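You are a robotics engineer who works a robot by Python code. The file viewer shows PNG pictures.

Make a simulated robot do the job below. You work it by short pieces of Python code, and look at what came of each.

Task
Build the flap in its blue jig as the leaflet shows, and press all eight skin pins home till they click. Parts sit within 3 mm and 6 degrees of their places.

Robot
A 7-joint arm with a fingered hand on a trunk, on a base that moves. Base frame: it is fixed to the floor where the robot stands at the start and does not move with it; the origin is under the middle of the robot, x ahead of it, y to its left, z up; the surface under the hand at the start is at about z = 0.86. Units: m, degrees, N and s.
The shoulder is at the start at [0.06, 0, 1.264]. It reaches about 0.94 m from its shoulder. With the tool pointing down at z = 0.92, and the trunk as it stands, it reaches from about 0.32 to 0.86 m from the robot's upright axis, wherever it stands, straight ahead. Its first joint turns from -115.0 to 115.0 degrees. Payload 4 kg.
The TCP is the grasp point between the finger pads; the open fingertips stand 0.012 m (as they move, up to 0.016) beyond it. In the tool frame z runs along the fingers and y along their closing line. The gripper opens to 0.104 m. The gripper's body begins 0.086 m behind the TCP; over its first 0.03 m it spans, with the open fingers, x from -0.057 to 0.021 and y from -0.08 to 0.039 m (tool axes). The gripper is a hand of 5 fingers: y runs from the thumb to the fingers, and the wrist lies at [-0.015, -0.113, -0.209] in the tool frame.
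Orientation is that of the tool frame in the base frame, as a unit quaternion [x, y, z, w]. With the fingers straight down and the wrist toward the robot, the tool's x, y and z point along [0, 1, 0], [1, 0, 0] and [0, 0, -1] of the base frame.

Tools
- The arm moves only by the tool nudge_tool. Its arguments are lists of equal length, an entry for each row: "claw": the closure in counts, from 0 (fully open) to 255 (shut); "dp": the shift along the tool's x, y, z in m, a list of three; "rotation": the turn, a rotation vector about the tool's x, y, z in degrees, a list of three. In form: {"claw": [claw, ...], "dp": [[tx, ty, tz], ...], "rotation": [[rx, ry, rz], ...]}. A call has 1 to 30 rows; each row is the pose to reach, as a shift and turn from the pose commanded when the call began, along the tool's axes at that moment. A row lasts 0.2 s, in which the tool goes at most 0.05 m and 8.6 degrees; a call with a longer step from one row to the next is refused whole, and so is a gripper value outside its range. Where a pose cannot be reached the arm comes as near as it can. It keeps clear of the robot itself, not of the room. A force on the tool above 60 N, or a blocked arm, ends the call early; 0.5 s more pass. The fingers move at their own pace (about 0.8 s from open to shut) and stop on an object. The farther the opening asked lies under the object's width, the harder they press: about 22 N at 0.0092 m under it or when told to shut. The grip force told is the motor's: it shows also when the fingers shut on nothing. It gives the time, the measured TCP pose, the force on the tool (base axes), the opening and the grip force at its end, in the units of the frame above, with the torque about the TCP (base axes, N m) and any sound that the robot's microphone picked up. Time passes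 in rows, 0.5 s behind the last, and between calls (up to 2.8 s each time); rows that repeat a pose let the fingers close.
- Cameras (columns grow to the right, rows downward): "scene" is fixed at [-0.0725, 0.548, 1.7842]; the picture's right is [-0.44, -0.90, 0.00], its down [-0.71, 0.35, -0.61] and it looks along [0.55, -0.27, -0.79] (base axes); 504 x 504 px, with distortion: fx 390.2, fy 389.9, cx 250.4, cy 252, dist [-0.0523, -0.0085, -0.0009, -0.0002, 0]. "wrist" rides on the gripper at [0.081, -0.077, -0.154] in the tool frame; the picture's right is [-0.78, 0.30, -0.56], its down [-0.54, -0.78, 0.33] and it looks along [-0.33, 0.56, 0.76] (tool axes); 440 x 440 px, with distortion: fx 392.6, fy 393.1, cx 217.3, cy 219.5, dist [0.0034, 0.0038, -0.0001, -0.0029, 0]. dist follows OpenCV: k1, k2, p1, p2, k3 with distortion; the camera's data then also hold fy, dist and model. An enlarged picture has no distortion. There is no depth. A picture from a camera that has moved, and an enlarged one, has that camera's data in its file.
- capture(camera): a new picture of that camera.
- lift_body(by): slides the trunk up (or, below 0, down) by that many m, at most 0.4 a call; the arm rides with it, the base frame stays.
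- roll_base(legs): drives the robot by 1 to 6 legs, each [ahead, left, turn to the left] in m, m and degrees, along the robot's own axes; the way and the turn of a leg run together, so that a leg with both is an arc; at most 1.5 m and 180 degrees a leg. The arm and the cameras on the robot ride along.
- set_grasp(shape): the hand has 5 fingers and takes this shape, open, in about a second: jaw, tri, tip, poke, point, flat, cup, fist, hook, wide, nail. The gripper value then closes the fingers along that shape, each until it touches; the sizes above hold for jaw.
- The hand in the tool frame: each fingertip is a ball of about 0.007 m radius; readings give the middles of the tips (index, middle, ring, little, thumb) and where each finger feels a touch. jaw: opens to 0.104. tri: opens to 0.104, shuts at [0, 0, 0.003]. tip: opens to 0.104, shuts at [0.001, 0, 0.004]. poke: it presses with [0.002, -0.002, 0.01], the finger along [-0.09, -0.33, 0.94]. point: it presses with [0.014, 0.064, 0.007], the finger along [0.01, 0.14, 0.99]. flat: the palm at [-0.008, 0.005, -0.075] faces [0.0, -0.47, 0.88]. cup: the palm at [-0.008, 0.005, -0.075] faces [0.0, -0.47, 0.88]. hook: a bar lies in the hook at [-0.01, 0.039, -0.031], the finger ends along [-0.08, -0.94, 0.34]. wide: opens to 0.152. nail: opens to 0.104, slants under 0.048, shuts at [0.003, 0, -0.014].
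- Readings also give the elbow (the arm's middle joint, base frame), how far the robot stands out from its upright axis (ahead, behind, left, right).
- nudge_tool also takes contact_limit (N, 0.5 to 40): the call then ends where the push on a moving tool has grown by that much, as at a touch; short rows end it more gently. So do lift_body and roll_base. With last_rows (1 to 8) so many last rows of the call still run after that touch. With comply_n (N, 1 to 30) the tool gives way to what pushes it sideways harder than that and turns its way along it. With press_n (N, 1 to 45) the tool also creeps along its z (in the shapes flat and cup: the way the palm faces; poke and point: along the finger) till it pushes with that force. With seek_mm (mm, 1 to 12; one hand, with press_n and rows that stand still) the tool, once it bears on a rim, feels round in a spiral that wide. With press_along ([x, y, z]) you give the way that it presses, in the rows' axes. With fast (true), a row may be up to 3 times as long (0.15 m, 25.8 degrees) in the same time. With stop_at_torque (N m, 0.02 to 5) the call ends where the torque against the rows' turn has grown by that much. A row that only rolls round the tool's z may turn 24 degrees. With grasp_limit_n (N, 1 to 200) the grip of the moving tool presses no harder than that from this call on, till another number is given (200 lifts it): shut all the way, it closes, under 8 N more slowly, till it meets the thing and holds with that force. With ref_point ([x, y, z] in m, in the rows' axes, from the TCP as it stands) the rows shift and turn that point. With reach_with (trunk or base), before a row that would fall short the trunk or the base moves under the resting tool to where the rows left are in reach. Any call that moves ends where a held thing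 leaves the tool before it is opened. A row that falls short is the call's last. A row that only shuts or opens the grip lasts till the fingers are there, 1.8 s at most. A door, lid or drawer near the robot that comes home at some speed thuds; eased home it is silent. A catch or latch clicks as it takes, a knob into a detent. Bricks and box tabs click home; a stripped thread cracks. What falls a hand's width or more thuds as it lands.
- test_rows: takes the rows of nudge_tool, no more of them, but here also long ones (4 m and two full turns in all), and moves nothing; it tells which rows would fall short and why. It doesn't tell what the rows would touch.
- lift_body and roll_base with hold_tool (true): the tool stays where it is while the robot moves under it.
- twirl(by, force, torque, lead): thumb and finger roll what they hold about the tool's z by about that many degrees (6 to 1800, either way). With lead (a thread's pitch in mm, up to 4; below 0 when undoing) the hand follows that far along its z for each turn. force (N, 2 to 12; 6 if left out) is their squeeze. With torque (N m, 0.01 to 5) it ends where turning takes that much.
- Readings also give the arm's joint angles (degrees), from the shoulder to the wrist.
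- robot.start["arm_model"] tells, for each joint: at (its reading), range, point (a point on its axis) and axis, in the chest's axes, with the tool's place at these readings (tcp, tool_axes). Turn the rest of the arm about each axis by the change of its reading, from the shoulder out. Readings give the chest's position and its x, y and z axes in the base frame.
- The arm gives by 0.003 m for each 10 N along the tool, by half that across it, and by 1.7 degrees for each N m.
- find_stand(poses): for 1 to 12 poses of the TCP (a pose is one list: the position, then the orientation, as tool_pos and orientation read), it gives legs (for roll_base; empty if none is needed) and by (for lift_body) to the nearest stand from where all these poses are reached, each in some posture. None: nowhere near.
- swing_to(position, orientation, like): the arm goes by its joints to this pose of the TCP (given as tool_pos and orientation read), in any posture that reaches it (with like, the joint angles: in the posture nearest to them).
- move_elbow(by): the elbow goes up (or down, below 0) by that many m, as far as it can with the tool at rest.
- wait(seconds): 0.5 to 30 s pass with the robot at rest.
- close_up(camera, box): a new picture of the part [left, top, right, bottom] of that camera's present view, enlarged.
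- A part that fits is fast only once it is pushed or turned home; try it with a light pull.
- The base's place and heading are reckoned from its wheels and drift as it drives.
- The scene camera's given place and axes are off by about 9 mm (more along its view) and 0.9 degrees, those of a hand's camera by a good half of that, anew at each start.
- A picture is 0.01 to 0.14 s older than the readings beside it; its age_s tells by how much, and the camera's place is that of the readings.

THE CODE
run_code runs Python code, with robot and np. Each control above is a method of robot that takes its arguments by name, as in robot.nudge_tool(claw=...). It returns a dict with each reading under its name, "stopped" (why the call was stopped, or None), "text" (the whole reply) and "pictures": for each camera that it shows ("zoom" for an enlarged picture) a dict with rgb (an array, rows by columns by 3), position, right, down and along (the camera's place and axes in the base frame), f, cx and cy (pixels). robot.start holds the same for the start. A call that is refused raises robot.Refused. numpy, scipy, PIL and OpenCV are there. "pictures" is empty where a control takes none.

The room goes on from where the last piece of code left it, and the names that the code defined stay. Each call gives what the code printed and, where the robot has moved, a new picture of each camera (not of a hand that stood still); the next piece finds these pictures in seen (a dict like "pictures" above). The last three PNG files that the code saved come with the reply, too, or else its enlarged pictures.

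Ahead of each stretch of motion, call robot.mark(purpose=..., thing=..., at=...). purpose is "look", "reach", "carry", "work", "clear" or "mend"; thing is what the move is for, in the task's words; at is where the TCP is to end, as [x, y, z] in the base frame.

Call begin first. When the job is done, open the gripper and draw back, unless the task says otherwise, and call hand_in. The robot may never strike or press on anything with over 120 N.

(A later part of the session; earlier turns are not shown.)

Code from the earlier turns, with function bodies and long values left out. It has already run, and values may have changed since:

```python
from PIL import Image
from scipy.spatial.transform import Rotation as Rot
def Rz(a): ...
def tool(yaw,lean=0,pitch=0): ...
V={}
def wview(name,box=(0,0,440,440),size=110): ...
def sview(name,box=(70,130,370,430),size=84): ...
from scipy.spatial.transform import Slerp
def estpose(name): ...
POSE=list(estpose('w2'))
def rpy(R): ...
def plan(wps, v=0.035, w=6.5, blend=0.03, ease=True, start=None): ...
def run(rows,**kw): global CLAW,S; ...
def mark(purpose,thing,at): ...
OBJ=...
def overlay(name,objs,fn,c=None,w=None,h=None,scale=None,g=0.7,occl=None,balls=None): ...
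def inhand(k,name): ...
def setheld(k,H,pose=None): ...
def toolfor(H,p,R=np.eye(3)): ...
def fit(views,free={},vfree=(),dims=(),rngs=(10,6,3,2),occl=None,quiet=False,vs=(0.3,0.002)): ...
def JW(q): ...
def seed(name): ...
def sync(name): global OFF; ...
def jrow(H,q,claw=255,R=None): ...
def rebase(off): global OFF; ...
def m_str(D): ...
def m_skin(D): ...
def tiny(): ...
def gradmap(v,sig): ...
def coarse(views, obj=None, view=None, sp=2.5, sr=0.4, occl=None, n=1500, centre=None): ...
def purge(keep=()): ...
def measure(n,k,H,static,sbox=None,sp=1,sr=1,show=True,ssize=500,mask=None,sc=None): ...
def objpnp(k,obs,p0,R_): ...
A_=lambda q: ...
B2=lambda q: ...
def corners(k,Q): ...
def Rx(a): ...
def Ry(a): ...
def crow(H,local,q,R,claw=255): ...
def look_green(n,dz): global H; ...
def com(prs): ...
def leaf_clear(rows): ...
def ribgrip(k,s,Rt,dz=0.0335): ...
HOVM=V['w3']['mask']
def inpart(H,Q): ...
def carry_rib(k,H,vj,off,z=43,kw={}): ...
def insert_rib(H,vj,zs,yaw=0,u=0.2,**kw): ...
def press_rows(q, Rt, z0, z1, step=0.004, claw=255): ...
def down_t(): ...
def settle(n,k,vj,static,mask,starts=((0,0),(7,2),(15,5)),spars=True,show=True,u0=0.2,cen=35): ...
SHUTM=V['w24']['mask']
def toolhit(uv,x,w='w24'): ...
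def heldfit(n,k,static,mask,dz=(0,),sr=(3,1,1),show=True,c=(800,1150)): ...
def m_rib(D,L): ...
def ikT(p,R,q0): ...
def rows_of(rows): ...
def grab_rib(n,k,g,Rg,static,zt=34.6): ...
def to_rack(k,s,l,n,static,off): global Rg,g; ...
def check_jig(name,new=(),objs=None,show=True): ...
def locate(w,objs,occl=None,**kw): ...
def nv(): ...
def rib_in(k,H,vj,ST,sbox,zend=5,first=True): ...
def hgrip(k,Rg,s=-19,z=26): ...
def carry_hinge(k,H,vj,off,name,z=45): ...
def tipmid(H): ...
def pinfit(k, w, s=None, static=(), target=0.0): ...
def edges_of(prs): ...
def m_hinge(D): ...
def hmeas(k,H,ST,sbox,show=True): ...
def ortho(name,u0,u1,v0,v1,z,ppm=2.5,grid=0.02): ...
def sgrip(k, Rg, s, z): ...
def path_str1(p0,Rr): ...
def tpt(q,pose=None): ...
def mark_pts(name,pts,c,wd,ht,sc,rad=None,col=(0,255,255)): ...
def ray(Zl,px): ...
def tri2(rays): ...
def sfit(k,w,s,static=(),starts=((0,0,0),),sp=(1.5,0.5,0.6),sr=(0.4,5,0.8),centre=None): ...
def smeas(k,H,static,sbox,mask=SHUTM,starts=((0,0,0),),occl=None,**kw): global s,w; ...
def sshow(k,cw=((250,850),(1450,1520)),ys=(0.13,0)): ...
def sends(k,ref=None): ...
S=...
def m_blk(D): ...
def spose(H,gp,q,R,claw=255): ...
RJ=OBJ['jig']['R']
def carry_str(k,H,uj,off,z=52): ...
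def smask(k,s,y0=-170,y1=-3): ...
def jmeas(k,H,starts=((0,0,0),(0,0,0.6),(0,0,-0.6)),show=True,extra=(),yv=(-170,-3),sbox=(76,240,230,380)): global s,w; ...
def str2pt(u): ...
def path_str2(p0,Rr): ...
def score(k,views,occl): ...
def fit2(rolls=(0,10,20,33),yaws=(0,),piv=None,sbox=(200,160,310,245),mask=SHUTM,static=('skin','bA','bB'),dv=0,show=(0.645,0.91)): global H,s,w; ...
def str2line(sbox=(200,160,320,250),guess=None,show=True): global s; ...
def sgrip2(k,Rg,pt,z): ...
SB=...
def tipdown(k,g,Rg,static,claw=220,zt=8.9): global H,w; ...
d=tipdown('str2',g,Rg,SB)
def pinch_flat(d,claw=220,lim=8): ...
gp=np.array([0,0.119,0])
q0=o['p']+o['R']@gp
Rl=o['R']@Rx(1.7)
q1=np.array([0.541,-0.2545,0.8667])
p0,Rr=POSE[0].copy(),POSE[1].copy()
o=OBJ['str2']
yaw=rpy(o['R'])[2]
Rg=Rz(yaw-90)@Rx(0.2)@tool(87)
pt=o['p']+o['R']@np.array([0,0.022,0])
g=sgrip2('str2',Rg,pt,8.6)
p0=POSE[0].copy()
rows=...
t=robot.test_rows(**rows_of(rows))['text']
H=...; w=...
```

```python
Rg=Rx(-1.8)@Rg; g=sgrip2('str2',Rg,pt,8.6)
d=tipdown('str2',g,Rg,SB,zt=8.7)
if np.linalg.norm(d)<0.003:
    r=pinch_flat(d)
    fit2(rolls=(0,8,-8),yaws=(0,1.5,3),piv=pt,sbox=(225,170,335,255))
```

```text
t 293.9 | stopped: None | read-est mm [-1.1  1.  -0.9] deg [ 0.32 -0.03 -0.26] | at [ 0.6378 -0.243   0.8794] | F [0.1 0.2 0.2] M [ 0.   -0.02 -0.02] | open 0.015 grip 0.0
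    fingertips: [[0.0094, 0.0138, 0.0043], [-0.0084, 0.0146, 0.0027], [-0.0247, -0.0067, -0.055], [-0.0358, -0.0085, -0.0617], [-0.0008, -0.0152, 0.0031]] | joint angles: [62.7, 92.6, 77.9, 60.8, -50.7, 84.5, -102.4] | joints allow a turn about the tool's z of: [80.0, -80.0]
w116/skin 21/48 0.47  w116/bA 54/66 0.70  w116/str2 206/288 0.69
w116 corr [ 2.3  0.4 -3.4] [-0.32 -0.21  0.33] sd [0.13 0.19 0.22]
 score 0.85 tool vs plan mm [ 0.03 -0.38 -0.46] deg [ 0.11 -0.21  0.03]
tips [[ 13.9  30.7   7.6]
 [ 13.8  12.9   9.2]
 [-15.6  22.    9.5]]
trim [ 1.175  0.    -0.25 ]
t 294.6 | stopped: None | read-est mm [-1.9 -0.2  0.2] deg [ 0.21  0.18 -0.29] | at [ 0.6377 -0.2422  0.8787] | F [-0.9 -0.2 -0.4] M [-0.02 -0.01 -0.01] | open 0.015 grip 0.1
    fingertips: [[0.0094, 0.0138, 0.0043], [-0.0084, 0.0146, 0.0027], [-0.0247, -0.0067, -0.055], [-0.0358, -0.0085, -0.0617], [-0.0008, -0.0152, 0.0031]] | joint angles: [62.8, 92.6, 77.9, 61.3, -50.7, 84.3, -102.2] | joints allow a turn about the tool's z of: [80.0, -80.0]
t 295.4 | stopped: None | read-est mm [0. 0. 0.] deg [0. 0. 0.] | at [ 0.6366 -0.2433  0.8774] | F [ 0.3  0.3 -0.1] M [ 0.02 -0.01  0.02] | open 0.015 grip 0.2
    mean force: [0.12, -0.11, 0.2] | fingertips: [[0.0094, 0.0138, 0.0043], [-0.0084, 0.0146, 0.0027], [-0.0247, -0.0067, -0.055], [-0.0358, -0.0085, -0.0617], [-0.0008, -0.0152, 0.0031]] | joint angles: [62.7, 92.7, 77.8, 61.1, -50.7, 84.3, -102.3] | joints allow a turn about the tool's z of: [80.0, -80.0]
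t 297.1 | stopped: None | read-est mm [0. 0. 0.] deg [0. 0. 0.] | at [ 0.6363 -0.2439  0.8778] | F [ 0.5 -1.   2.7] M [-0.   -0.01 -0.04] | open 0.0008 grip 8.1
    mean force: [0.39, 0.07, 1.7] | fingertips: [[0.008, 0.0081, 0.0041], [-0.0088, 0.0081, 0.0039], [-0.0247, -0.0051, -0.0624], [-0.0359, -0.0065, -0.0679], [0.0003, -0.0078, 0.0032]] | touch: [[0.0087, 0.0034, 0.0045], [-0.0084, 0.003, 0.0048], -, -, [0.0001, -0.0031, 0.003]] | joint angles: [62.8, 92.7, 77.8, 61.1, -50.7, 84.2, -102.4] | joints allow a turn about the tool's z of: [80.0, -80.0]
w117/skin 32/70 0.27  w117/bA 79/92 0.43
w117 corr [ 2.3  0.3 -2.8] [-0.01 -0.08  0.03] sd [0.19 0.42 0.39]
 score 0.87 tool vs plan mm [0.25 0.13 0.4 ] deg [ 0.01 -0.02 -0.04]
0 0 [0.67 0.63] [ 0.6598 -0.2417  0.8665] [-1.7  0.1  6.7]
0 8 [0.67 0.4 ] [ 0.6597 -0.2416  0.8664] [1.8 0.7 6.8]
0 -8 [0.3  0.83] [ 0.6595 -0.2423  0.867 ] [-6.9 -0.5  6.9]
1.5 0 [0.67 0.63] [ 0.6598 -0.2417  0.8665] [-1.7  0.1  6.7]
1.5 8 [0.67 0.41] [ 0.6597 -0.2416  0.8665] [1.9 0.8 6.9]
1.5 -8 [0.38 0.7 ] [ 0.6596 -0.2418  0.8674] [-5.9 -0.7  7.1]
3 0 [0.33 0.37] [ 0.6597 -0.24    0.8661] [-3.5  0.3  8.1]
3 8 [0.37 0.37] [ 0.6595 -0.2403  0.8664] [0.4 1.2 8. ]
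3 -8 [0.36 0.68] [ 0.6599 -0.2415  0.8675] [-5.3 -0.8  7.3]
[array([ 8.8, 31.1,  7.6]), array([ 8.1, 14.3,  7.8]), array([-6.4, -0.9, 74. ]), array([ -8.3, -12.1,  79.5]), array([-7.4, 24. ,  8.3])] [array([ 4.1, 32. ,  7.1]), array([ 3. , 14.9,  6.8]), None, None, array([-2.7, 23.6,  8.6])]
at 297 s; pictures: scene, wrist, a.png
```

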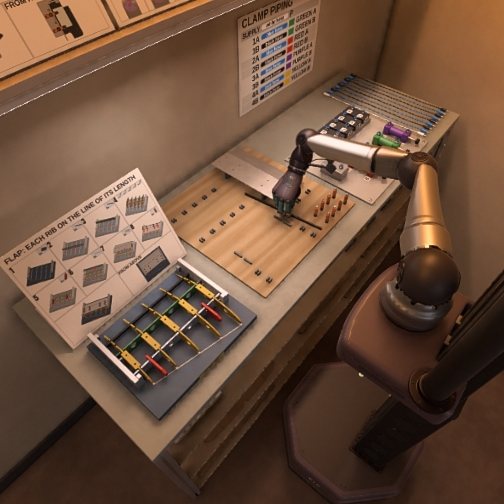

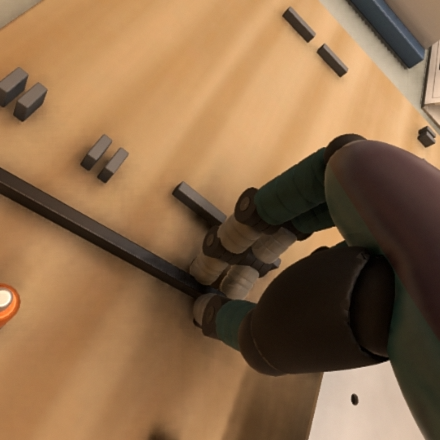

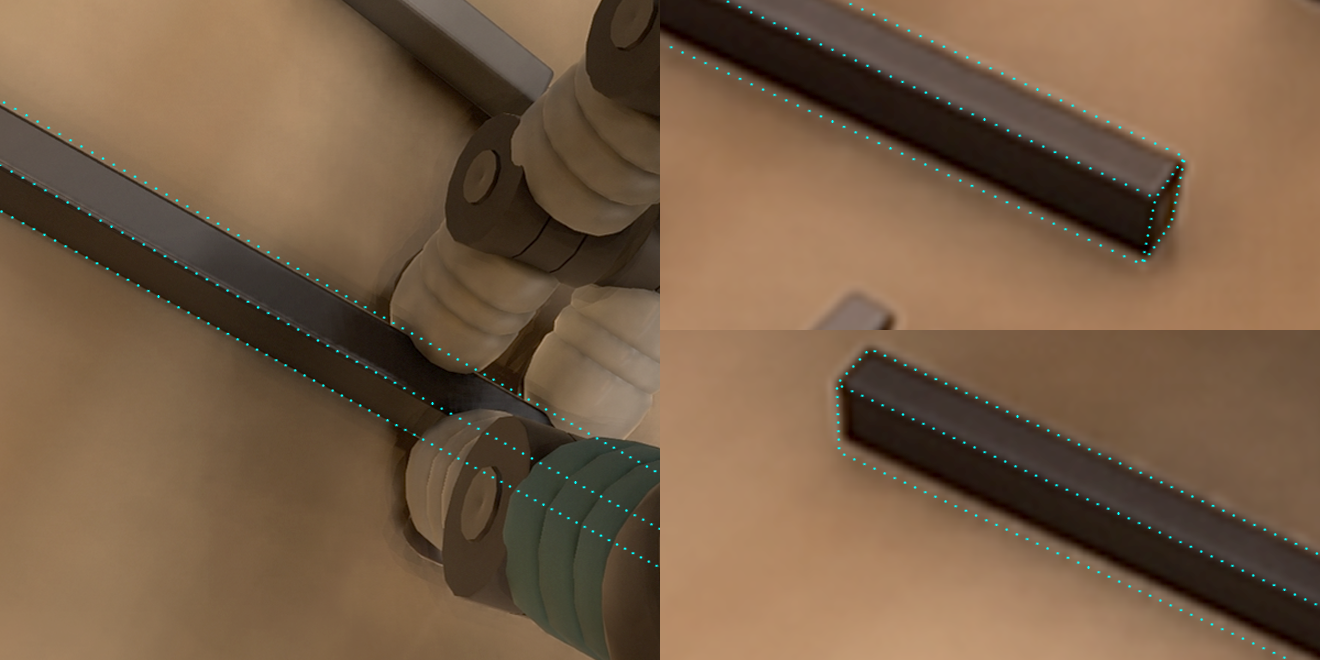

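```python
mark('carry','second stringer',JW((98,22,25)))
o=OBJ['str2']; gp=np.array([0,0.023,0]); q0=o['p']+o['R']@gp; R_=o['R'].copy(); Rl=Rz(1)@R_@Rx(-2.3)
rows=plan([spose(H,gp,q0+[0,0.0005,0.005],R_@Rx(-1))+(0.004,),spose(H,gp,q0+[-0.002,0.003,0.016],Rl)],v=0.006,w=2,blend=0.002)
r=run(rows)
n=nv(); w='w%d'%n; s='s%d'%n; wview(w); V[w]['mask']=SHUTM; seed(w); setheld('str2',H); locate(w,SB,occl=['str2'],sp=1); setheld('str2',H,estpose(w))
sview(s,(225,165,335,255)); V[s]['mask']=[]
o['R']=o['R']@Rx(2); c=o['p'].copy(); res=[]; R_=o['R'].copy()
for pt_ in (-1,0,1,2):
  for ya in (0,2):
    o['p']=c+[0,0,-0.0008]; o['R']=Rz(ya)@R_@Rx(pt_)
    coarse({w:['str2'],s:['str2']},obj='str2',sp=(0.5,0.7,0.7),sr=(2,0.6,0.7),occl=['skin'],n=600); fit({w:['str2'],s:['str2']},free={'str2':((1,1,1),(3,0.5,0.5))},rngs=(5,3,2),occl=['skin'],quiet=True)
    sc=score('str2',(w,s),['skin']); res.append((sum(sc),o['p'].copy(),o['R'].copy())); print(pt_,ya,np.round(sc,2),o['p'],rpy(o['R']@Rz(-90)).round(1))
_,o['p'],o['R']=max(res,key=lambda x:x[0]); H=inhand('str2',w); sync(w); print(inpart(H,S['fingertips']),inpart(H,S.get('touch',[]))); print(sends('str2'))
Image.fromarray(np.hstack([overlay(w,['str2'],None,(879,879),1750,1750,0.4),overlay(s,['str2'],None,OBJ['str2']['p'],560,560,1.25)])).save('a.png')
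```

```text
t 298.6 | stopped: None | read-est mm [ 1.1  0.4 -0.7] deg [-0.11  0.18  0.05] | at [ 0.634  -0.2408  0.8942] | F [ 0.1 -0.4  0.6] M [0.01 0.02 0.01] | open 0.0008 grip 8.1
    fingertips: [[0.008, 0.0081, 0.0041], [-0.0088, 0.0081, 0.0039], [-0.0256, -0.0052, -0.0653], [-0.0368, -0.0061, -0.0705], [0.0003, -0.0078, 0.0032]] | touch: [[0.0086, 0.003, 0.0046], [-0.0095, 0.003, 0.0044], -, -, [-0.0005, -0.0029, 0.003]] | joint angles: [64.7, 91.3, 78.7, 64.5, -50.2, 83.3, -102.7] | joints allow a turn about the tool's z of: [90.0, -80.0]
w118/skin 56/96 0.41  w118/bA 70/86 0.37
w118 corr [ 1.3  0.5 -3.1] [-0.1  -0.04 -0.  ] sd [0.26 0.31 0.3 ]
 score 0.84 tool vs plan mm [-0.05  0.66 -1.03] deg [-0.12  0.12  0.01]
-1 0 [0.67 0.63] [ 0.6574 -0.2381  0.8818] [-0.8 -0.4  6.6]
-1 2 [0.7  0.63] [ 0.6575 -0.2381  0.8818] [-0.8 -0.4  6.6]
0 0 [0.69 0.63] [ 0.6573 -0.2381  0.8818] [-0.8 -0.4  6.6]
0 2 [0.67 0.63] [ 0.6573 -0.2381  0.8818] [-0.8 -0.4  6.6]
1 0 [0.69 0.63] [ 0.6573 -0.2381  0.8818] [-0.8 -0.4  6.6]
1 2 [0.68 0.63] [ 0.6573 -0.2381  0.8818] [-0.8 -0.4  6.6]
2 0 [0.7  0.64] [ 0.6572 -0.2381  0.8818] [-0.8 -0.4  6.6]
2 2 [0.7  0.36] [ 0.6571 -0.2373  0.88  ] [-0.8  0.9  7.2]
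[array([ 8.7, 30.9,  7.1]), array([ 8.4, 14.2,  7.8]), array([-4.8, -0.3, 77.6]), array([ -5.9, -11.3,  83.1]), array([-7.3, 23.6,  8.4])] [array([ 3.6, 31.6,  6.6]), array([ 3.2, 13.6,  7.4]), None, None, array([-2.4, 22.7,  8.6])]
[array([ 805.6, -220.9,   16.2]), array([ 508.9, -255.4,   14.2])]
at 299 s; pictures: scene, wrist, a.png
```

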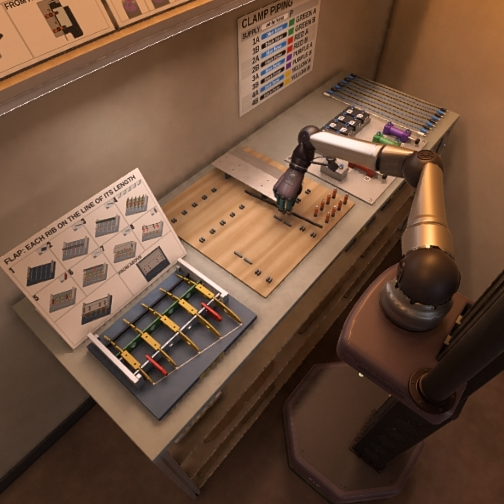

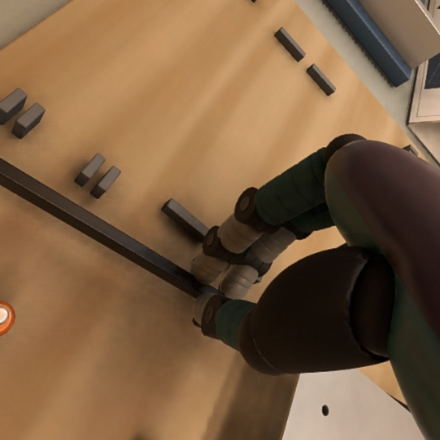

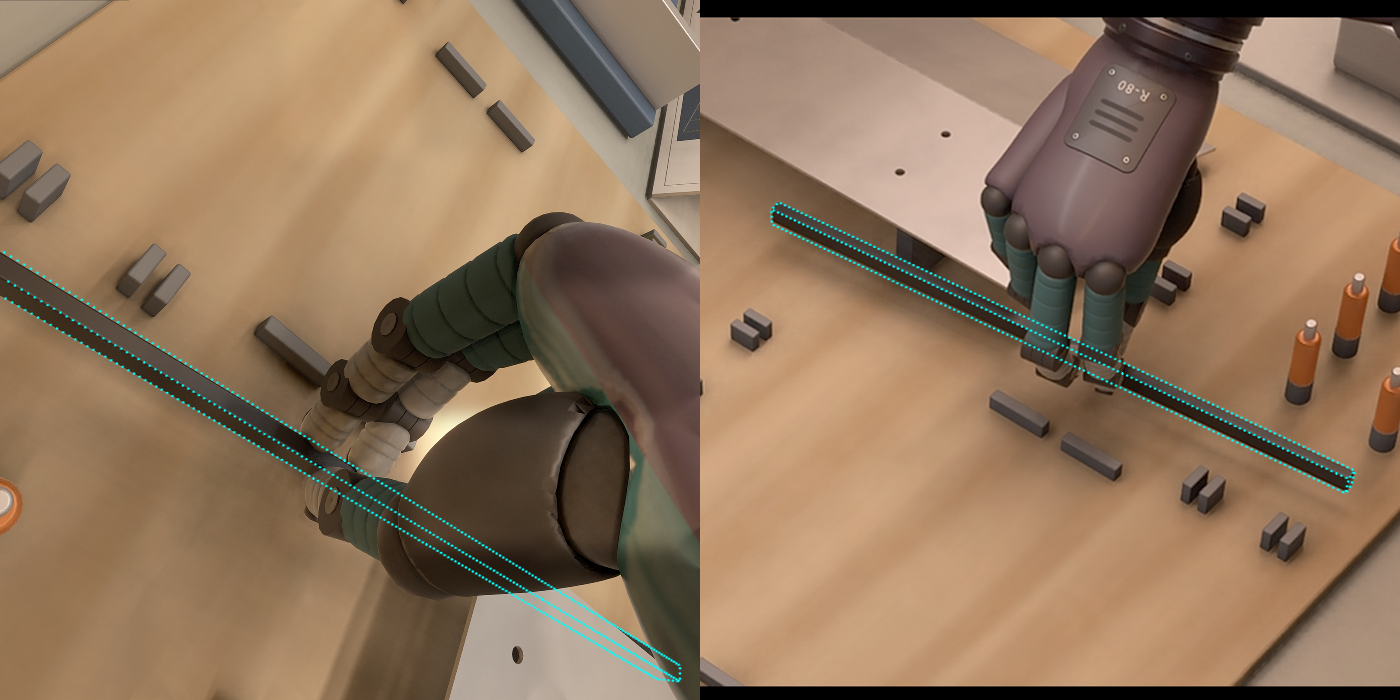

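```python
pj,Rj=toolfor(H,JW((99.5,0.2,53)),RJ); rebase(np.array([-0.0035,0.0007,-0.002])); p0,Rr=POSE[0].copy(),POSE[1].copy(); sl=Slerp([0,1],Rot.from_matrix([Rr,Rj]))
rows=plan([(p0+[0,0.03,0.006],Rr,255,0.015),(p0+[0,0.07,0.05],sl(0.08).as_matrix(),255,0.025),(np.array([0.655,0.08,pj[2]+0.008]),sl(0.9).as_matrix(),255),(np.array([pj[0]+0.002,pj[1]-0.03,pj[2]+0.005]),Rj,255,0.034),(pj+[0.002,0,0],Rj,255,0.018)],v=0.036,w=6,blend=0.015)
for p,R,_ in rows[::2]:
    c=p+R@H[0]; d=(R@H[1])[:,1]; print(((c-0.1494*d)*1000).round(0),((c+0.1494*d)*1000).round(0))
t=robot.test_rows(**rows_of(rows))['text']; print(len(rows),leaf_clear(rows),t.split('\n')[0])
if t.startswith('every'):
    r=run(rows)
    H=jmeas('str2',H,starts=((0,0,0),(0,0,1),(0,0,-1),(0,0,2),(0,0,-2)),extra=('str1',),yv=(-170,50))
```

```text
[ 801. -213.  885.] [ 504. -248.  883.]
[ 801. -187.  899.] [ 504. -214.  897.]
[ 802. -174.  934.] [ 503. -165.  932.]
[ 801. -172.  935.] [ 511. -101.  933.]
[ 793. -168.  936.] [523. -38. 935.]
[ 777. -161.  938.] [541.  22. 936.]
[ 756. -149.  939.] [563.  80. 937.]
[ 730. -131.  940.] [589. 133. 939.]
[ 700. -106.  941.] [617. 181. 940.]
[683. -60. 941.] [640. 236. 941.]
[682.   7. 940.] [654. 305. 940.]
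[680.  74. 939.] [669. 373. 939.]
[679. 133. 936.] [679. 432. 937.]
[679. 154. 933.] [679. 453. 933.]
27 0.084 every row is in reach
t 305.5 | stopped: None | read-est mm [-2.3 -0.5  1.3] deg [-0.22 -0.07  0.32] | at [0.6797 0.3264 0.9445] | F [-0.  -0.1 -0.5] M [ 0.01 -0.02 -0.03] | open 0.0012 grip 8.1
    fingertips: [[0.0086, 0.0074, 0.0035], [-0.0088, 0.0081, 0.0039], [-0.0256, -0.0052, -0.0653], [-0.0368, -0.0061, -0.0705], [-0.0016, -0.0079, 0.0029]] | touch: [[0.0077, 0.0028, 0.0042], [-0.0084, 0.0029, 0.0053], -, -, [-0.0003, -0.0029, 0.0047]] | joint angles: [-55.7, 54.8, -24.2, 80.7, -18.2, 22.3, 60.9] | joints allow a turn about the tool's z of: [90.0, -150.0]
w119/jig 229/341 0.51  w119/green 470/486 0.19  w119/rib1 274/440 0.46  w119/rib5 212/285 0.27  w119/rib2 94/111 0.23  w119/rib4 76/82 0.23
w119 corr [-3.6  0.8 -2.4] [ 0.05 -0.16 -0.12] sd [0.04 0.03 0.06]
 score 0.82 tool vs plan mm [-2.19  0.01  0.02] deg [-0.13 -0.2   0.18]
  start 0 0 0 [0.81 0.76] [676.8 302.6 932.8] [ 0.6 -2.7  0.2]
  start 0 0 1 [0.8  0.78] [676.9 302.6 932.6] [ 0.8 -2.7  0.3]
  start 0 0 -1 [0.78 0.74] [676.7 302.5 933.1] [ 0.4 -2.8  0.1]
  start 0 0 2 [0.82 0.83] [677.  302.7 932.3] [ 1.1 -2.7  0.4]
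  start 0 0 -2 [0.66 0.68] [676.8 302.5 933. ] [ 0.2 -2.9  0.1]
tips [array([ 8.6, 32.1,  7.3]), array([ 8.9, 14.7,  7.8]), array([-6.8, 22.4,  9.3])]
[array([ 100.59, -149.59,   49.62]), array([99.36, -0.22, 52.36]), array([ 98.13, 149.15,  55.1 ])]
str2 rel jig [99.36 -0.22 52.36] [ 1.06 -2.99  0.45]
at 306 s; pictures: scene, wrist, a.png
```

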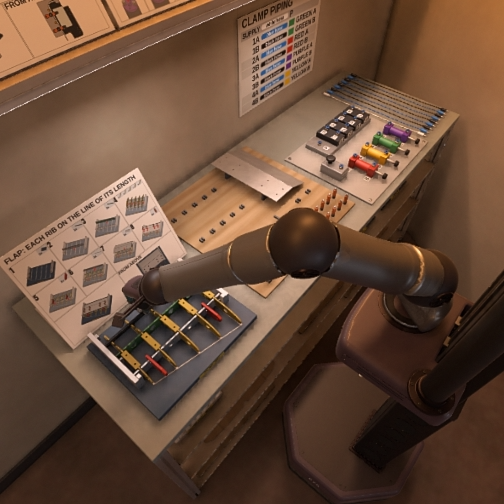

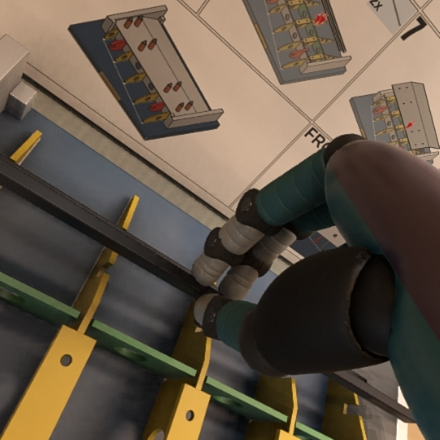

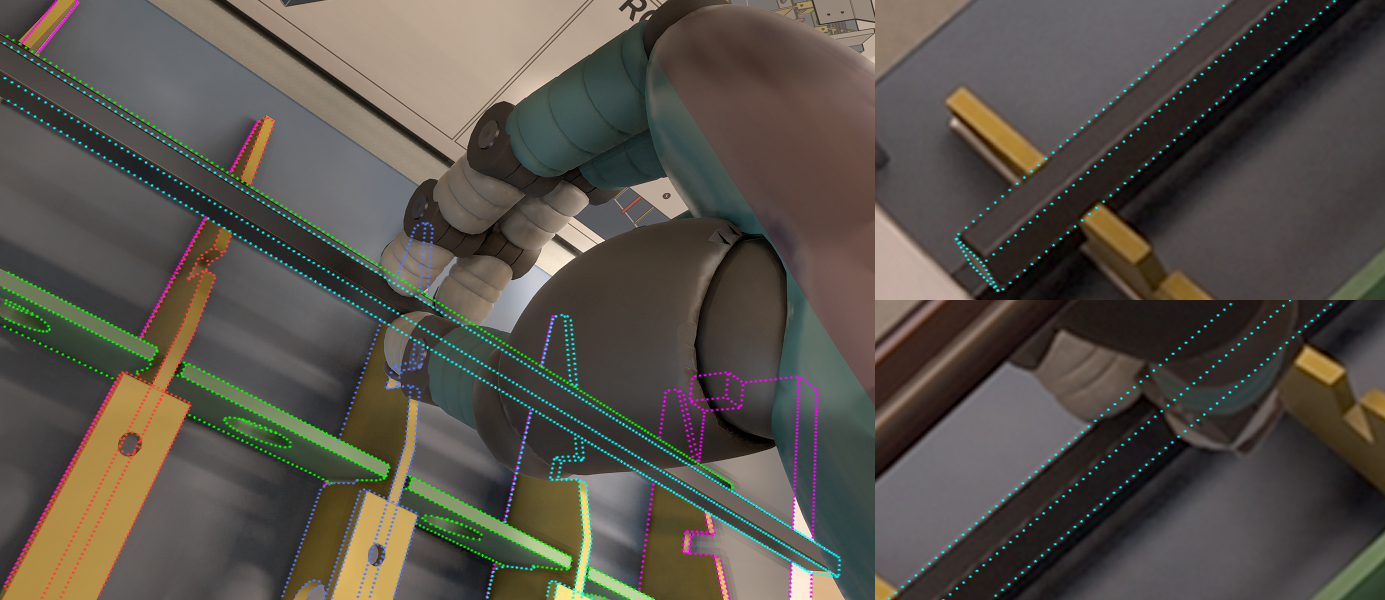

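```python
o=OBJ['str2']; o['p']=JW((99.2,-0.3,52.7)); o['R']=RJ@Rot.from_rotvec(np.radians([0.7,-2.5,0.28])).as_matrix(); H=inhand('str2',w)
Rq=Ry(-1)
r=run([jrow(H,(99.5,0.2,z),255,Rq) for z in (50.5,47,44,41,37,33.5)])
H=jmeas('str2',H,starts=((0,0,0),(0,0,0.6),(0,0,-0.6)),extra=('str1',),yv=(-170,50))
```

```text
t 307.1 | stopped: None | read-est mm [0.  0.5 0.4] deg [ 0.15  0.23 -0.08] | at [0.6782 0.3271 0.925 ] | F [ 0.2 -0.4 -0.5] M [-0.01 -0.04 -0.02] | open 0.0012 grip 7.8
    fingertips: [[0.0086, 0.0074, 0.0035], [-0.0088, 0.0081, 0.0039], [-0.0256, -0.0052, -0.0653], [-0.0368, -0.0061, -0.0705], [-0.0016, -0.0079, 0.0029]] | touch: [[0.0082, 0.0035, 0.0043], [-0.0089, 0.0034, 0.0047], -, -, [-0.0002, -0.0028, 0.0035]] | joint angles: [-54.6, 57.3, -23.0, 78.5, -17.4, 23.5, 60.5] | joints allow a turn about the tool's z of: [80.0, -140.0]
w120/jig 197/352 0.90  w120/green 504/514 0.16  w120/rib1 341/519 0.57  w120/rib5 175/247 0.35  w120/rib2 94/106 0.42  w120/rib4 74/74 0.55  w120/str1 152/247 0.80
w120 corr [-3.3  0.4 -1.2] [ 0.   -0.28 -0.04] sd [0.03 0.02 0.05]
 score 0.84 tool vs plan mm [-0.2   0.46  1.33] deg [ 0.11 -0.1  -0.2 ]
  start 0 0 0 [0.83 0.96] [676.8 303.9 914.7] [ 0.2 -1.2 -0.2]
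  start 0 0 0.6 [0.84 0.96] [676.9 304.  914.5] [ 0.4 -1.2 -0.1]
  start 0 0 -0.6 [0.62 0.95] [676.8 303.9 914.6] [ 0.  -0.7 -0.3]
tips [array([ 8.7, 31.8,  7.3]), array([ 8.9, 14.4,  7.8]), array([-6.8, 22. ,  9.3])]
[array([  99.01, -148.34,   33.61]), array([99.3 ,  1.06, 34.54]), array([ 99.59, 150.45,  35.46])]
str2 rel jig [99.3   1.06 34.54] [ 0.35 -1.48 -0.12]
at 307 s; pictures: scene, wrist, a.png
```

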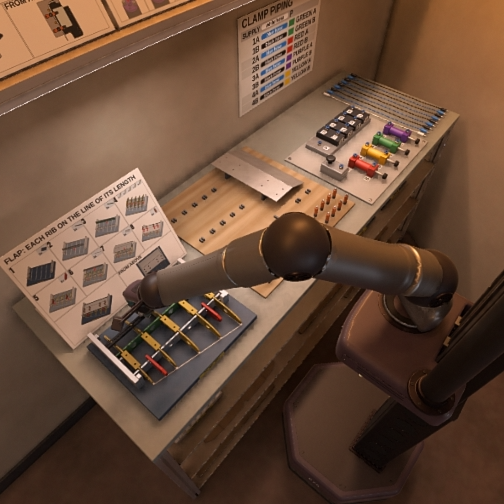

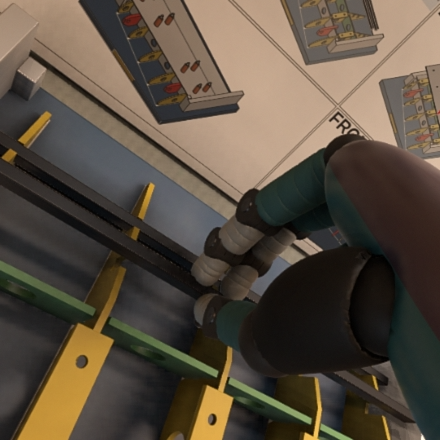

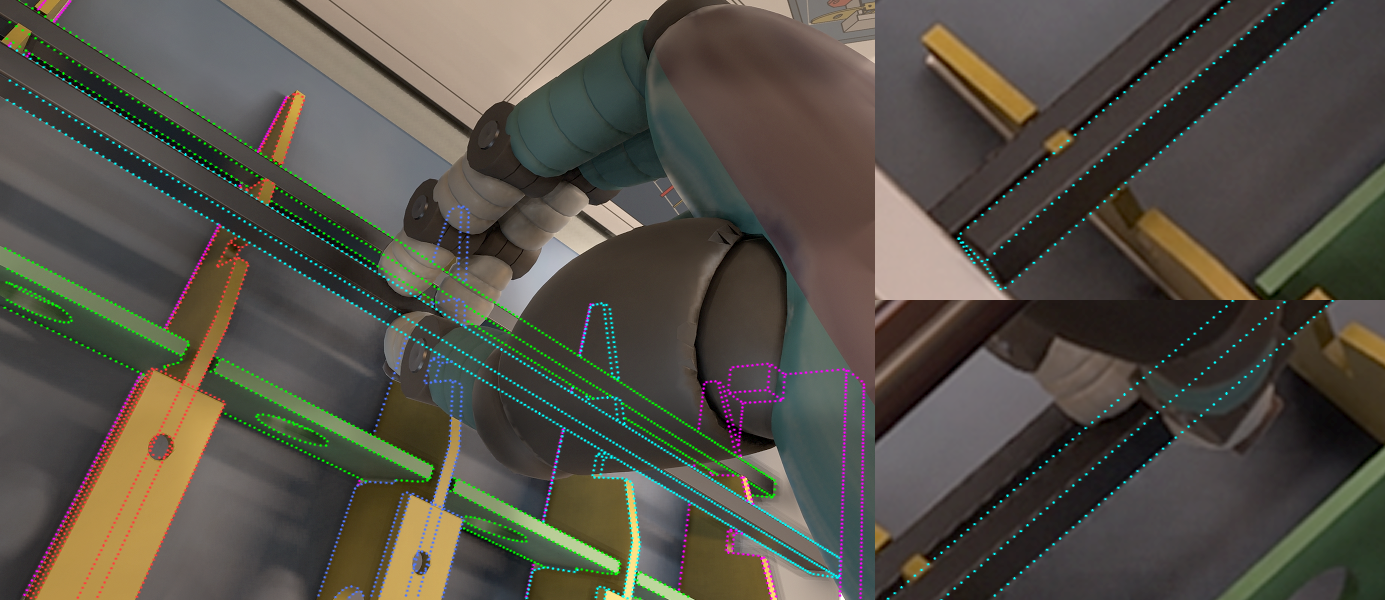

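```python
Rq=Ry(-1)@Rx(0.1)
r=run([jrow(H,(u_-25,0.4,z+9.7),255,Rq) for u_,z in ((124.8,22.5),(124.8,19.5),(124.8,17),(124,16.6),(123,16.4),(122.1,16),(122.3,14.5),(122.8,12.5),(123,11))])
H=jmeas('str2',H,starts=((0,0,0),(0,0,0.6),(0,0,-0.6),(0,5,0)),extra=('str1',),yv=(-170,50))
```

```text
t 309.4 | stopped: None | read-est mm [1.5 1.  3.9] deg [0.02 0.09 0.01] | at [0.6766 0.3269 0.9124] | F [-1.6 -1.3  8.5] M [-0.03 -0.02  0.04] | open 0.0007 grip 7.9
    fingertips: [[0.0086, 0.0064, 0.004], [-0.0097, 0.0066, 0.0038], [-0.0256, -0.0052, -0.0653], [-0.0368, -0.0061, -0.0705], [-0.0008, -0.0088, 0.0034]] | touch: [[0.0084, 0.0015, 0.005], [-0.0096, 0.0013, 0.004], -, -, [-0.0004, -0.0038, 0.0033]] | joint angles: [-54.4, 58.8, -22.9, 77.8, -17.3, 23.2, 60.7] | joints allow a turn about the tool's z of: [80.0, -140.0]
w121/jig 175/363 0.85  w121/green 519/539 0.22  w121/rib1 364/541 0.42  w121/rib5 160/232 0.36  w121/rib2 91/98 0.30  w121/rib4 71/79 0.56  w121/str1 139/232 0.79
w121 corr [-3.5  0.  -1.5] [ 0.08 -0.22 -0.08] sd [0.02 0.02 0.05]
 score 0.8 tool vs plan mm [1.1  0.34 3.21] deg [ 0.06 -0.17 -0.05]
  start 0 0 0 [0.75 0.64] [678.  303.5 904.1] [-0.  -3.   0.4]
  start 0 0 0.6 [0.75 0.64] [678.  303.6 904.1] [ 0.  -3.   0.4]
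  start 0 0 -0.6 [0.76 0.61] [678.  303.5 904.1] [-0.1 -3.   0.3]
  start 0 5 0 [0.77 0.61] [678.  303.5 904.2] [-0.2 -3.   0.3]
tips [array([ 6.8, 31.9,  6.6]), array([ 6.4, 13.7,  7.6]), array([-8.6, 23.1,  9. ])]
[array([ 101.48, -148.85,   24.36]), array([100.46,   0.55,  24.13]), array([ 99.44, 149.94,  23.91])]
str2 rel jig [100.46   0.55  24.13] [-0.07 -3.24  0.39]
at 309 s; pictures: scene, wrist, a.png
```

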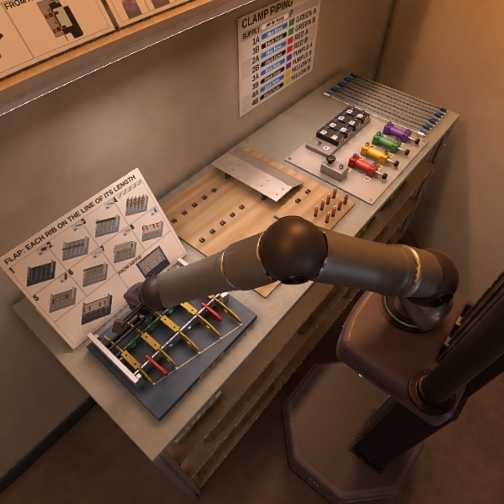

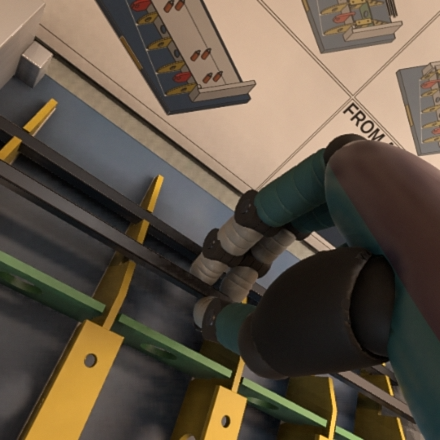

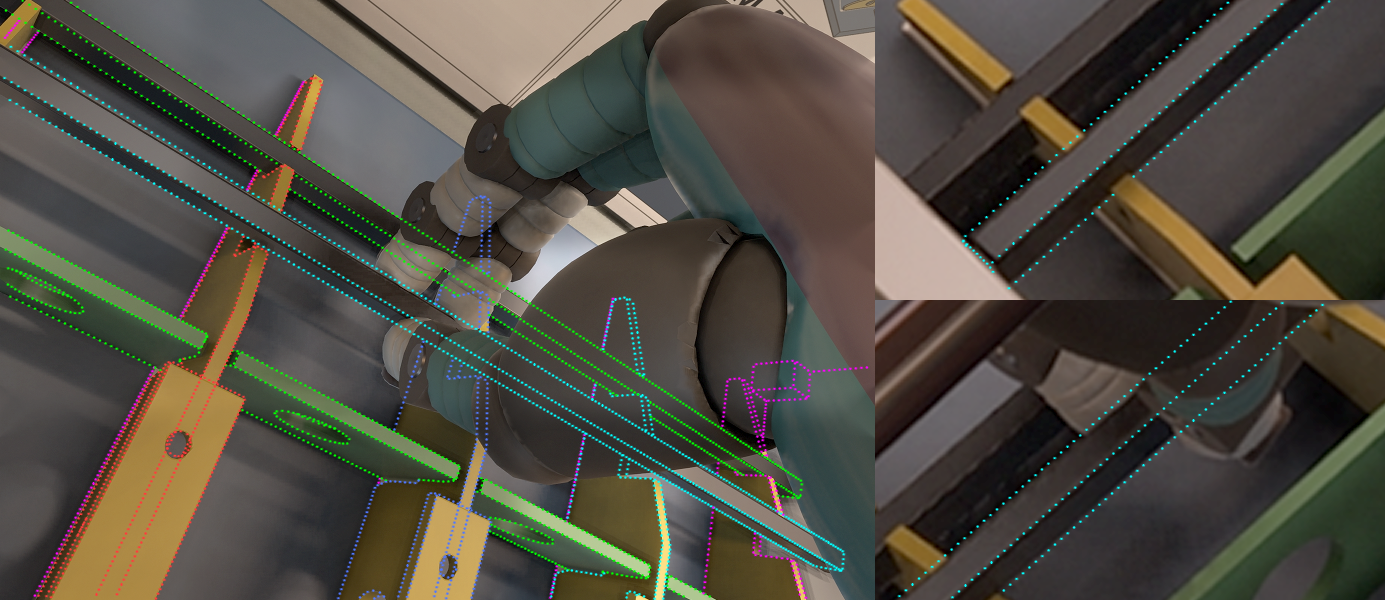

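```python
mark('mend','second stringer',POSE[0]+[0,0,0.003])
p0,Rr=POSE[0].copy(),POSE[1].copy()
r=run([(p0+[0.001,0,0.003],Rr,255),(p0+[0.0015,0,0.0065],Rr,255)])
POSE[0]=POSE[0]+[-0.001,0,-0.003]
H=jmeas('str2',H,starts=((0,0,0),(0,-8,0),(0,-15,0),(0,-8,-0.6),(0,-8,0.6),(0,-22,0)),extra=('str1',),yv=(-170,50))
```

```text
t 310.3 | stopped: None | read-est mm [-1.9 -1.1 -3.7] deg [-0.26  0.39  0.06] | at [0.6793 0.3273 0.9221] | F [0.5 1.5 0.1] M [-0.   -0.03  0.03] | open 0.0003 grip 8.1
    fingertips: [[0.0093, 0.0077, 0.0027], [-0.0087, 0.009, 0.0041], [-0.0256, -0.0052, -0.0653], [-0.0368, -0.0061, -0.0705], [-0.0008, -0.0088, 0.0034]] | touch: [[0.0095, 0.0032, 0.0043], [-0.0089, 0.0032, 0.0031], -, -, [-0.0002, -0.0032, 0.0025]] | joint angles: [-54.3, 58.2, -22.8, 78.1, -17.3, 23.5, 60.3] | joints allow a turn about the tool's z of: [80.0, -140.0]
w122/jig 212/350 0.76  w122/green 516/535 0.14  w122/rib1 337/538 0.57  w122/rib5 169/237 0.47  w122/rib2 92/103 0.63  w122/rib4 72/79 0.68  w122/str1 212/238 0.97
w122 corr [-3.3  0.2 -1.6] [ 0.16 -0.25 -0.09] sd [0.02 0.02 0.05]
 score 0.83 tool vs plan mm [-0.62 -0.49 -0.71] deg [-0.08  0.13 -0.04]
  start 0 0 0 [0.79 0.92] [677.1 303.7 907.4] [-0.  -0.4  0.2]
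  start 0 -8 0 [0.73 0.91] [677.2 303.2 907.5] [ 0.2 -1.3  0.3]
  start 0 -15 0 [0.25 0.4 ] [679.6 302.9 907.4] [  0.2 -22.8  -0.9]
  start 0 -8 -0.6 [0.73 0.92] [677.1 303.3 907.7] [ 0.  -1.3  0.2]
  start 0 -8 0.6 [0.76 0.91] [677.2 303.3 907.3] [ 0.3 -1.3  0.4]
  start 0 -22 0 [0.53 0.39] [680.9 303.2 907.4] [  0.1 -22.6   0.3]
tips [array([ 8.5, 32.1,  7.5]), array([ 9.2, 14. ,  6.9]), array([-8.3, 22.4,  8. ])]
[array([ 100.04, -148.73,   27.75]), array([99.58,  0.67, 27.48]), array([ 99.13, 150.07,  27.21])]
str2 rel jig [99.58  0.67 27.48] [-0.1  -0.67  0.18]
at 310 s; pictures: scene, wrist, a.png
```

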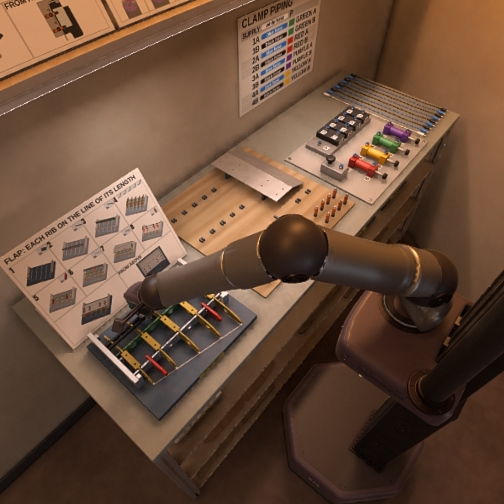

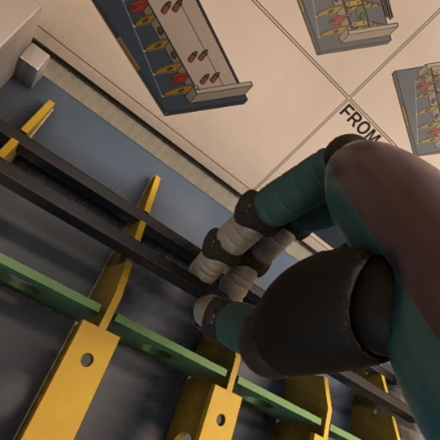

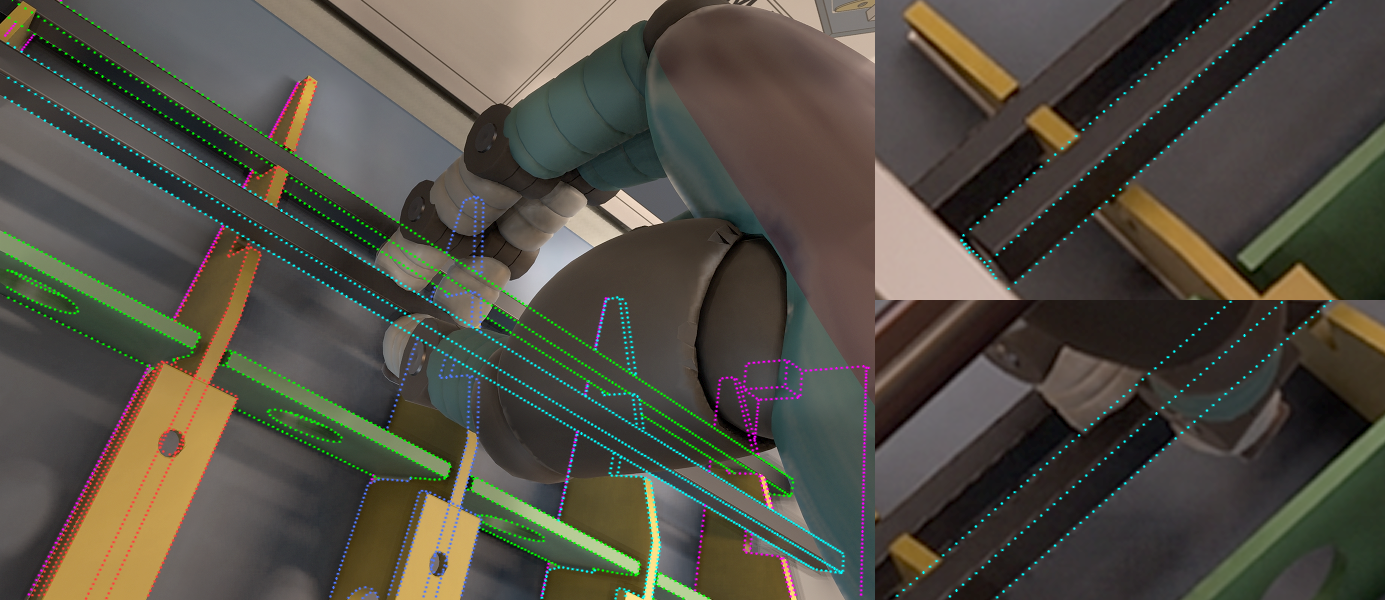

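```python
p0,Rr=POSE[0].copy(),POSE[1].copy()
r=run([(p0+[-0.0012,-0.0002,0.0003],Rr,255),(p0+[-0.0024,-0.0003,0.0003],Rr,255)])
H=jmeas('str2',H,starts=((0,0,0),(0,-4,0),(0,0,-0.4),(0,0,0.4)),extra=('str1',),yv=(-170,50))
```

```text
t 311.1 | stopped: None | read-est mm [ 0.4 -0.7  0.6] deg [-0.18  0.26  0.1 ] | at [0.6752 0.3265 0.9187] | F [0.7 0.9 0.3] M [-0.   -0.03  0.02] | open 0.0008 grip 8.1
    fingertips: [[0.0093, 0.0077, 0.0027], [-0.0087, 0.009, 0.0041], [-0.0256, -0.0052, -0.0653], [-0.0368, -0.0061, -0.0705], [0.0, -0.0088, 0.0027]] | touch: [[0.0095, 0.0032, 0.0044], [-0.0093, 0.0027, 0.004], -, -, [0.0003, -0.0028, 0.003]] | joint angles: [-54.6, 57.9, -22.9, 78.5, -17.3, 23.4, 60.5] | joints allow a turn about the tool's z of: [80.0, -140.0]
w123/jig 206/355 0.85  w123/green 539/550 0.15  w123/rib1 335/537 0.56  w123/rib5 182/254 0.57  w123/rib2 94/109 0.57  w123/rib4 72/76 0.58  w123/str1 181/231 0.86
w123 corr [-3.4  0.6 -1.3] [ 0.08 -0.2  -0.03] sd [0.03 0.02 0.05]
 score 0.84 tool vs plan mm [ 0.46 -0.01  0.79] deg [-0.04  0.01  0.02]
  start 0 0 0 [0.53 0.85] [675.6 303.9 908.5] [0.  1.6 0.7]
  start 0 -4 0 [0.74 0.94] [675.3 303.5 909.3] [ 0.5 -1.2  0.8]
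  start 0 0 -0.4 [0.54 0.84] [675.6 303.8 908.4] [0.  1.5 0.7]
  start 0 0 0.4 [0.74 0.66] [675.7 303.7 907.8] [-0.2  3.9  0.6]
tips [array([ 8.8, 31.8,  6.3]), array([ 9.3, 13.7,  5.9]), array([-8. , 23.2,  7.9])]
[array([  99.93, -148.82,   28.2 ]), array([97.72,  0.56, 29.28]), array([ 95.51, 149.94,  30.36])]
str2 rel jig [97.72  0.56 29.28] [ 0.43 -1.47  0.84]
at 311 s; pictures: scene, wrist, a.png
```

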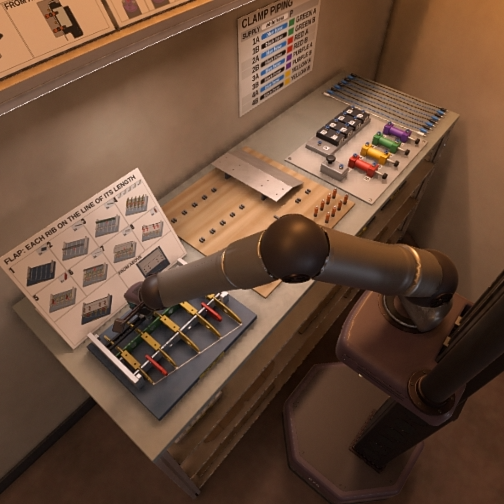

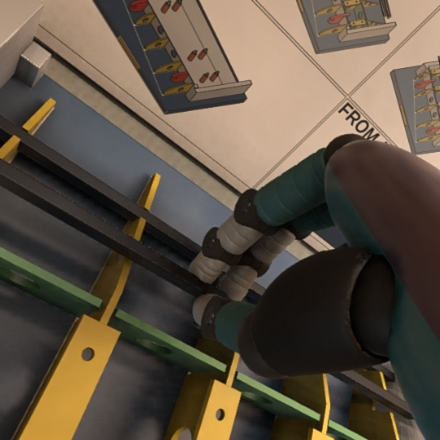

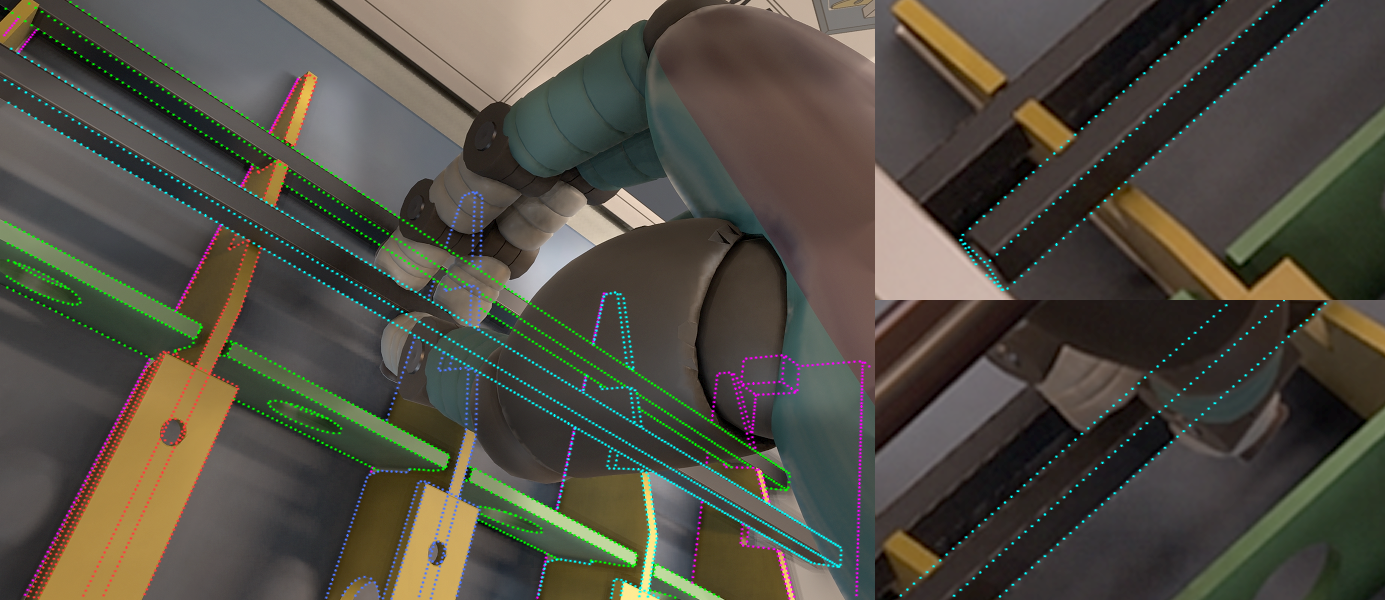

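```python
p0,Rr=POSE[0].copy(),POSE[1].copy(); R1=Rx(-0.6)@Rr
r=run([(p0+[0.0015,0,-0.0002],Rx(-0.3)@Rr,255),(p0+[0.002,0,-0.0011],R1,255)])
def jm2(k,show=True):
    global H
    H=jmeas(k,H,starts=((0,0,0),(0,-3,0),(0,0,-0.5),(0,0,0.5)),extra=('str1',),yv=(-170,50),show=show)
    c=np.array(corners(k,[(0,y,0) for y in (-130,22,130)])); print('TCP',POSE[0],'w-coordinate as u at z=28:',(c[:,0]+0.5*(c[:,2]-28)).round(2),'z',c[:,2])
jm2('str2')
```

```text
t 312.2 | stopped: None | read-est mm [ 0.2 -0.2  0.1] deg [-0.07  0.46  0.09] | at [0.6777 0.3265 0.9184] | F [-0.6  1.   0.1] M [ 0.01  0.   -0.03] | open 0.0009 grip 8.1
    fingertips: [[0.0093, 0.0077, 0.0027], [-0.0087, 0.009, 0.0041], [-0.0256, -0.0052, -0.0653], [-0.0368, -0.0061, -0.0705], [0.0, -0.0088, 0.0027]] | touch: [[0.0092, 0.0033, 0.0048], [-0.0087, 0.003, 0.0045], -, -, [0.0006, -0.0032, 0.0028]] | joint angles: [-54.5, 58.3, -22.8, 77.8, -17.4, 24.3, 60.2] | joints allow a turn about the tool's z of: [80.0, -140.0]
w124/jig 209/347 0.71  w124/green 518/530 0.14  w124/rib1 349/547 0.54  w124/rib5 173/242 0.60  w124/rib2 89/103 0.61  w124/rib4 74/80 0.58  w124/str1 201/243 1.11
w124 corr [-3.4  0.5 -1.1] [ 0.04 -0.33 -0.05] sd [0.03 0.02 0.05]
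 score 0.84 tool vs plan mm [-0.2  -0.1   0.17] deg [-0.03  0.1   0.02]
  start 0 0 0 [0.88 0.87] [676.9 304.  908.5] [ 0.2 -0.8  0.2]
  start 0 -3 0 [0.86 0.87] [676.8 304.  908.7] [ 0.2 -1.   0.2]
  start 0 0 -0.5 [0.88 0.87] [676.9 304.  908.5] [ 0.2 -0.8  0.2]
  start 0 0 0.5 [0.88 0.87] [676.9 304.  908.5] [ 0.3 -0.8  0.2]
tips [array([ 8.7, 31.3,  6.2]), array([ 9.4, 13.2,  5.9]), array([-8.1, 22.5,  7.7])]
[array([  99.91, -148.37,   27.98]), array([99.29,  1.02, 28.53]), array([ 98.67, 150.42,  29.08])]
str2 rel jig [99.29  1.02 28.53] [ 0.21 -1.05  0.24]
TCP [0.6775 0.3264 0.9186] w-coordinate as u at z=28: [99.86 99.5  99.26] z [28.05 28.61 29.01]
at 312 s; pictures: scene, wrist, a.png
```

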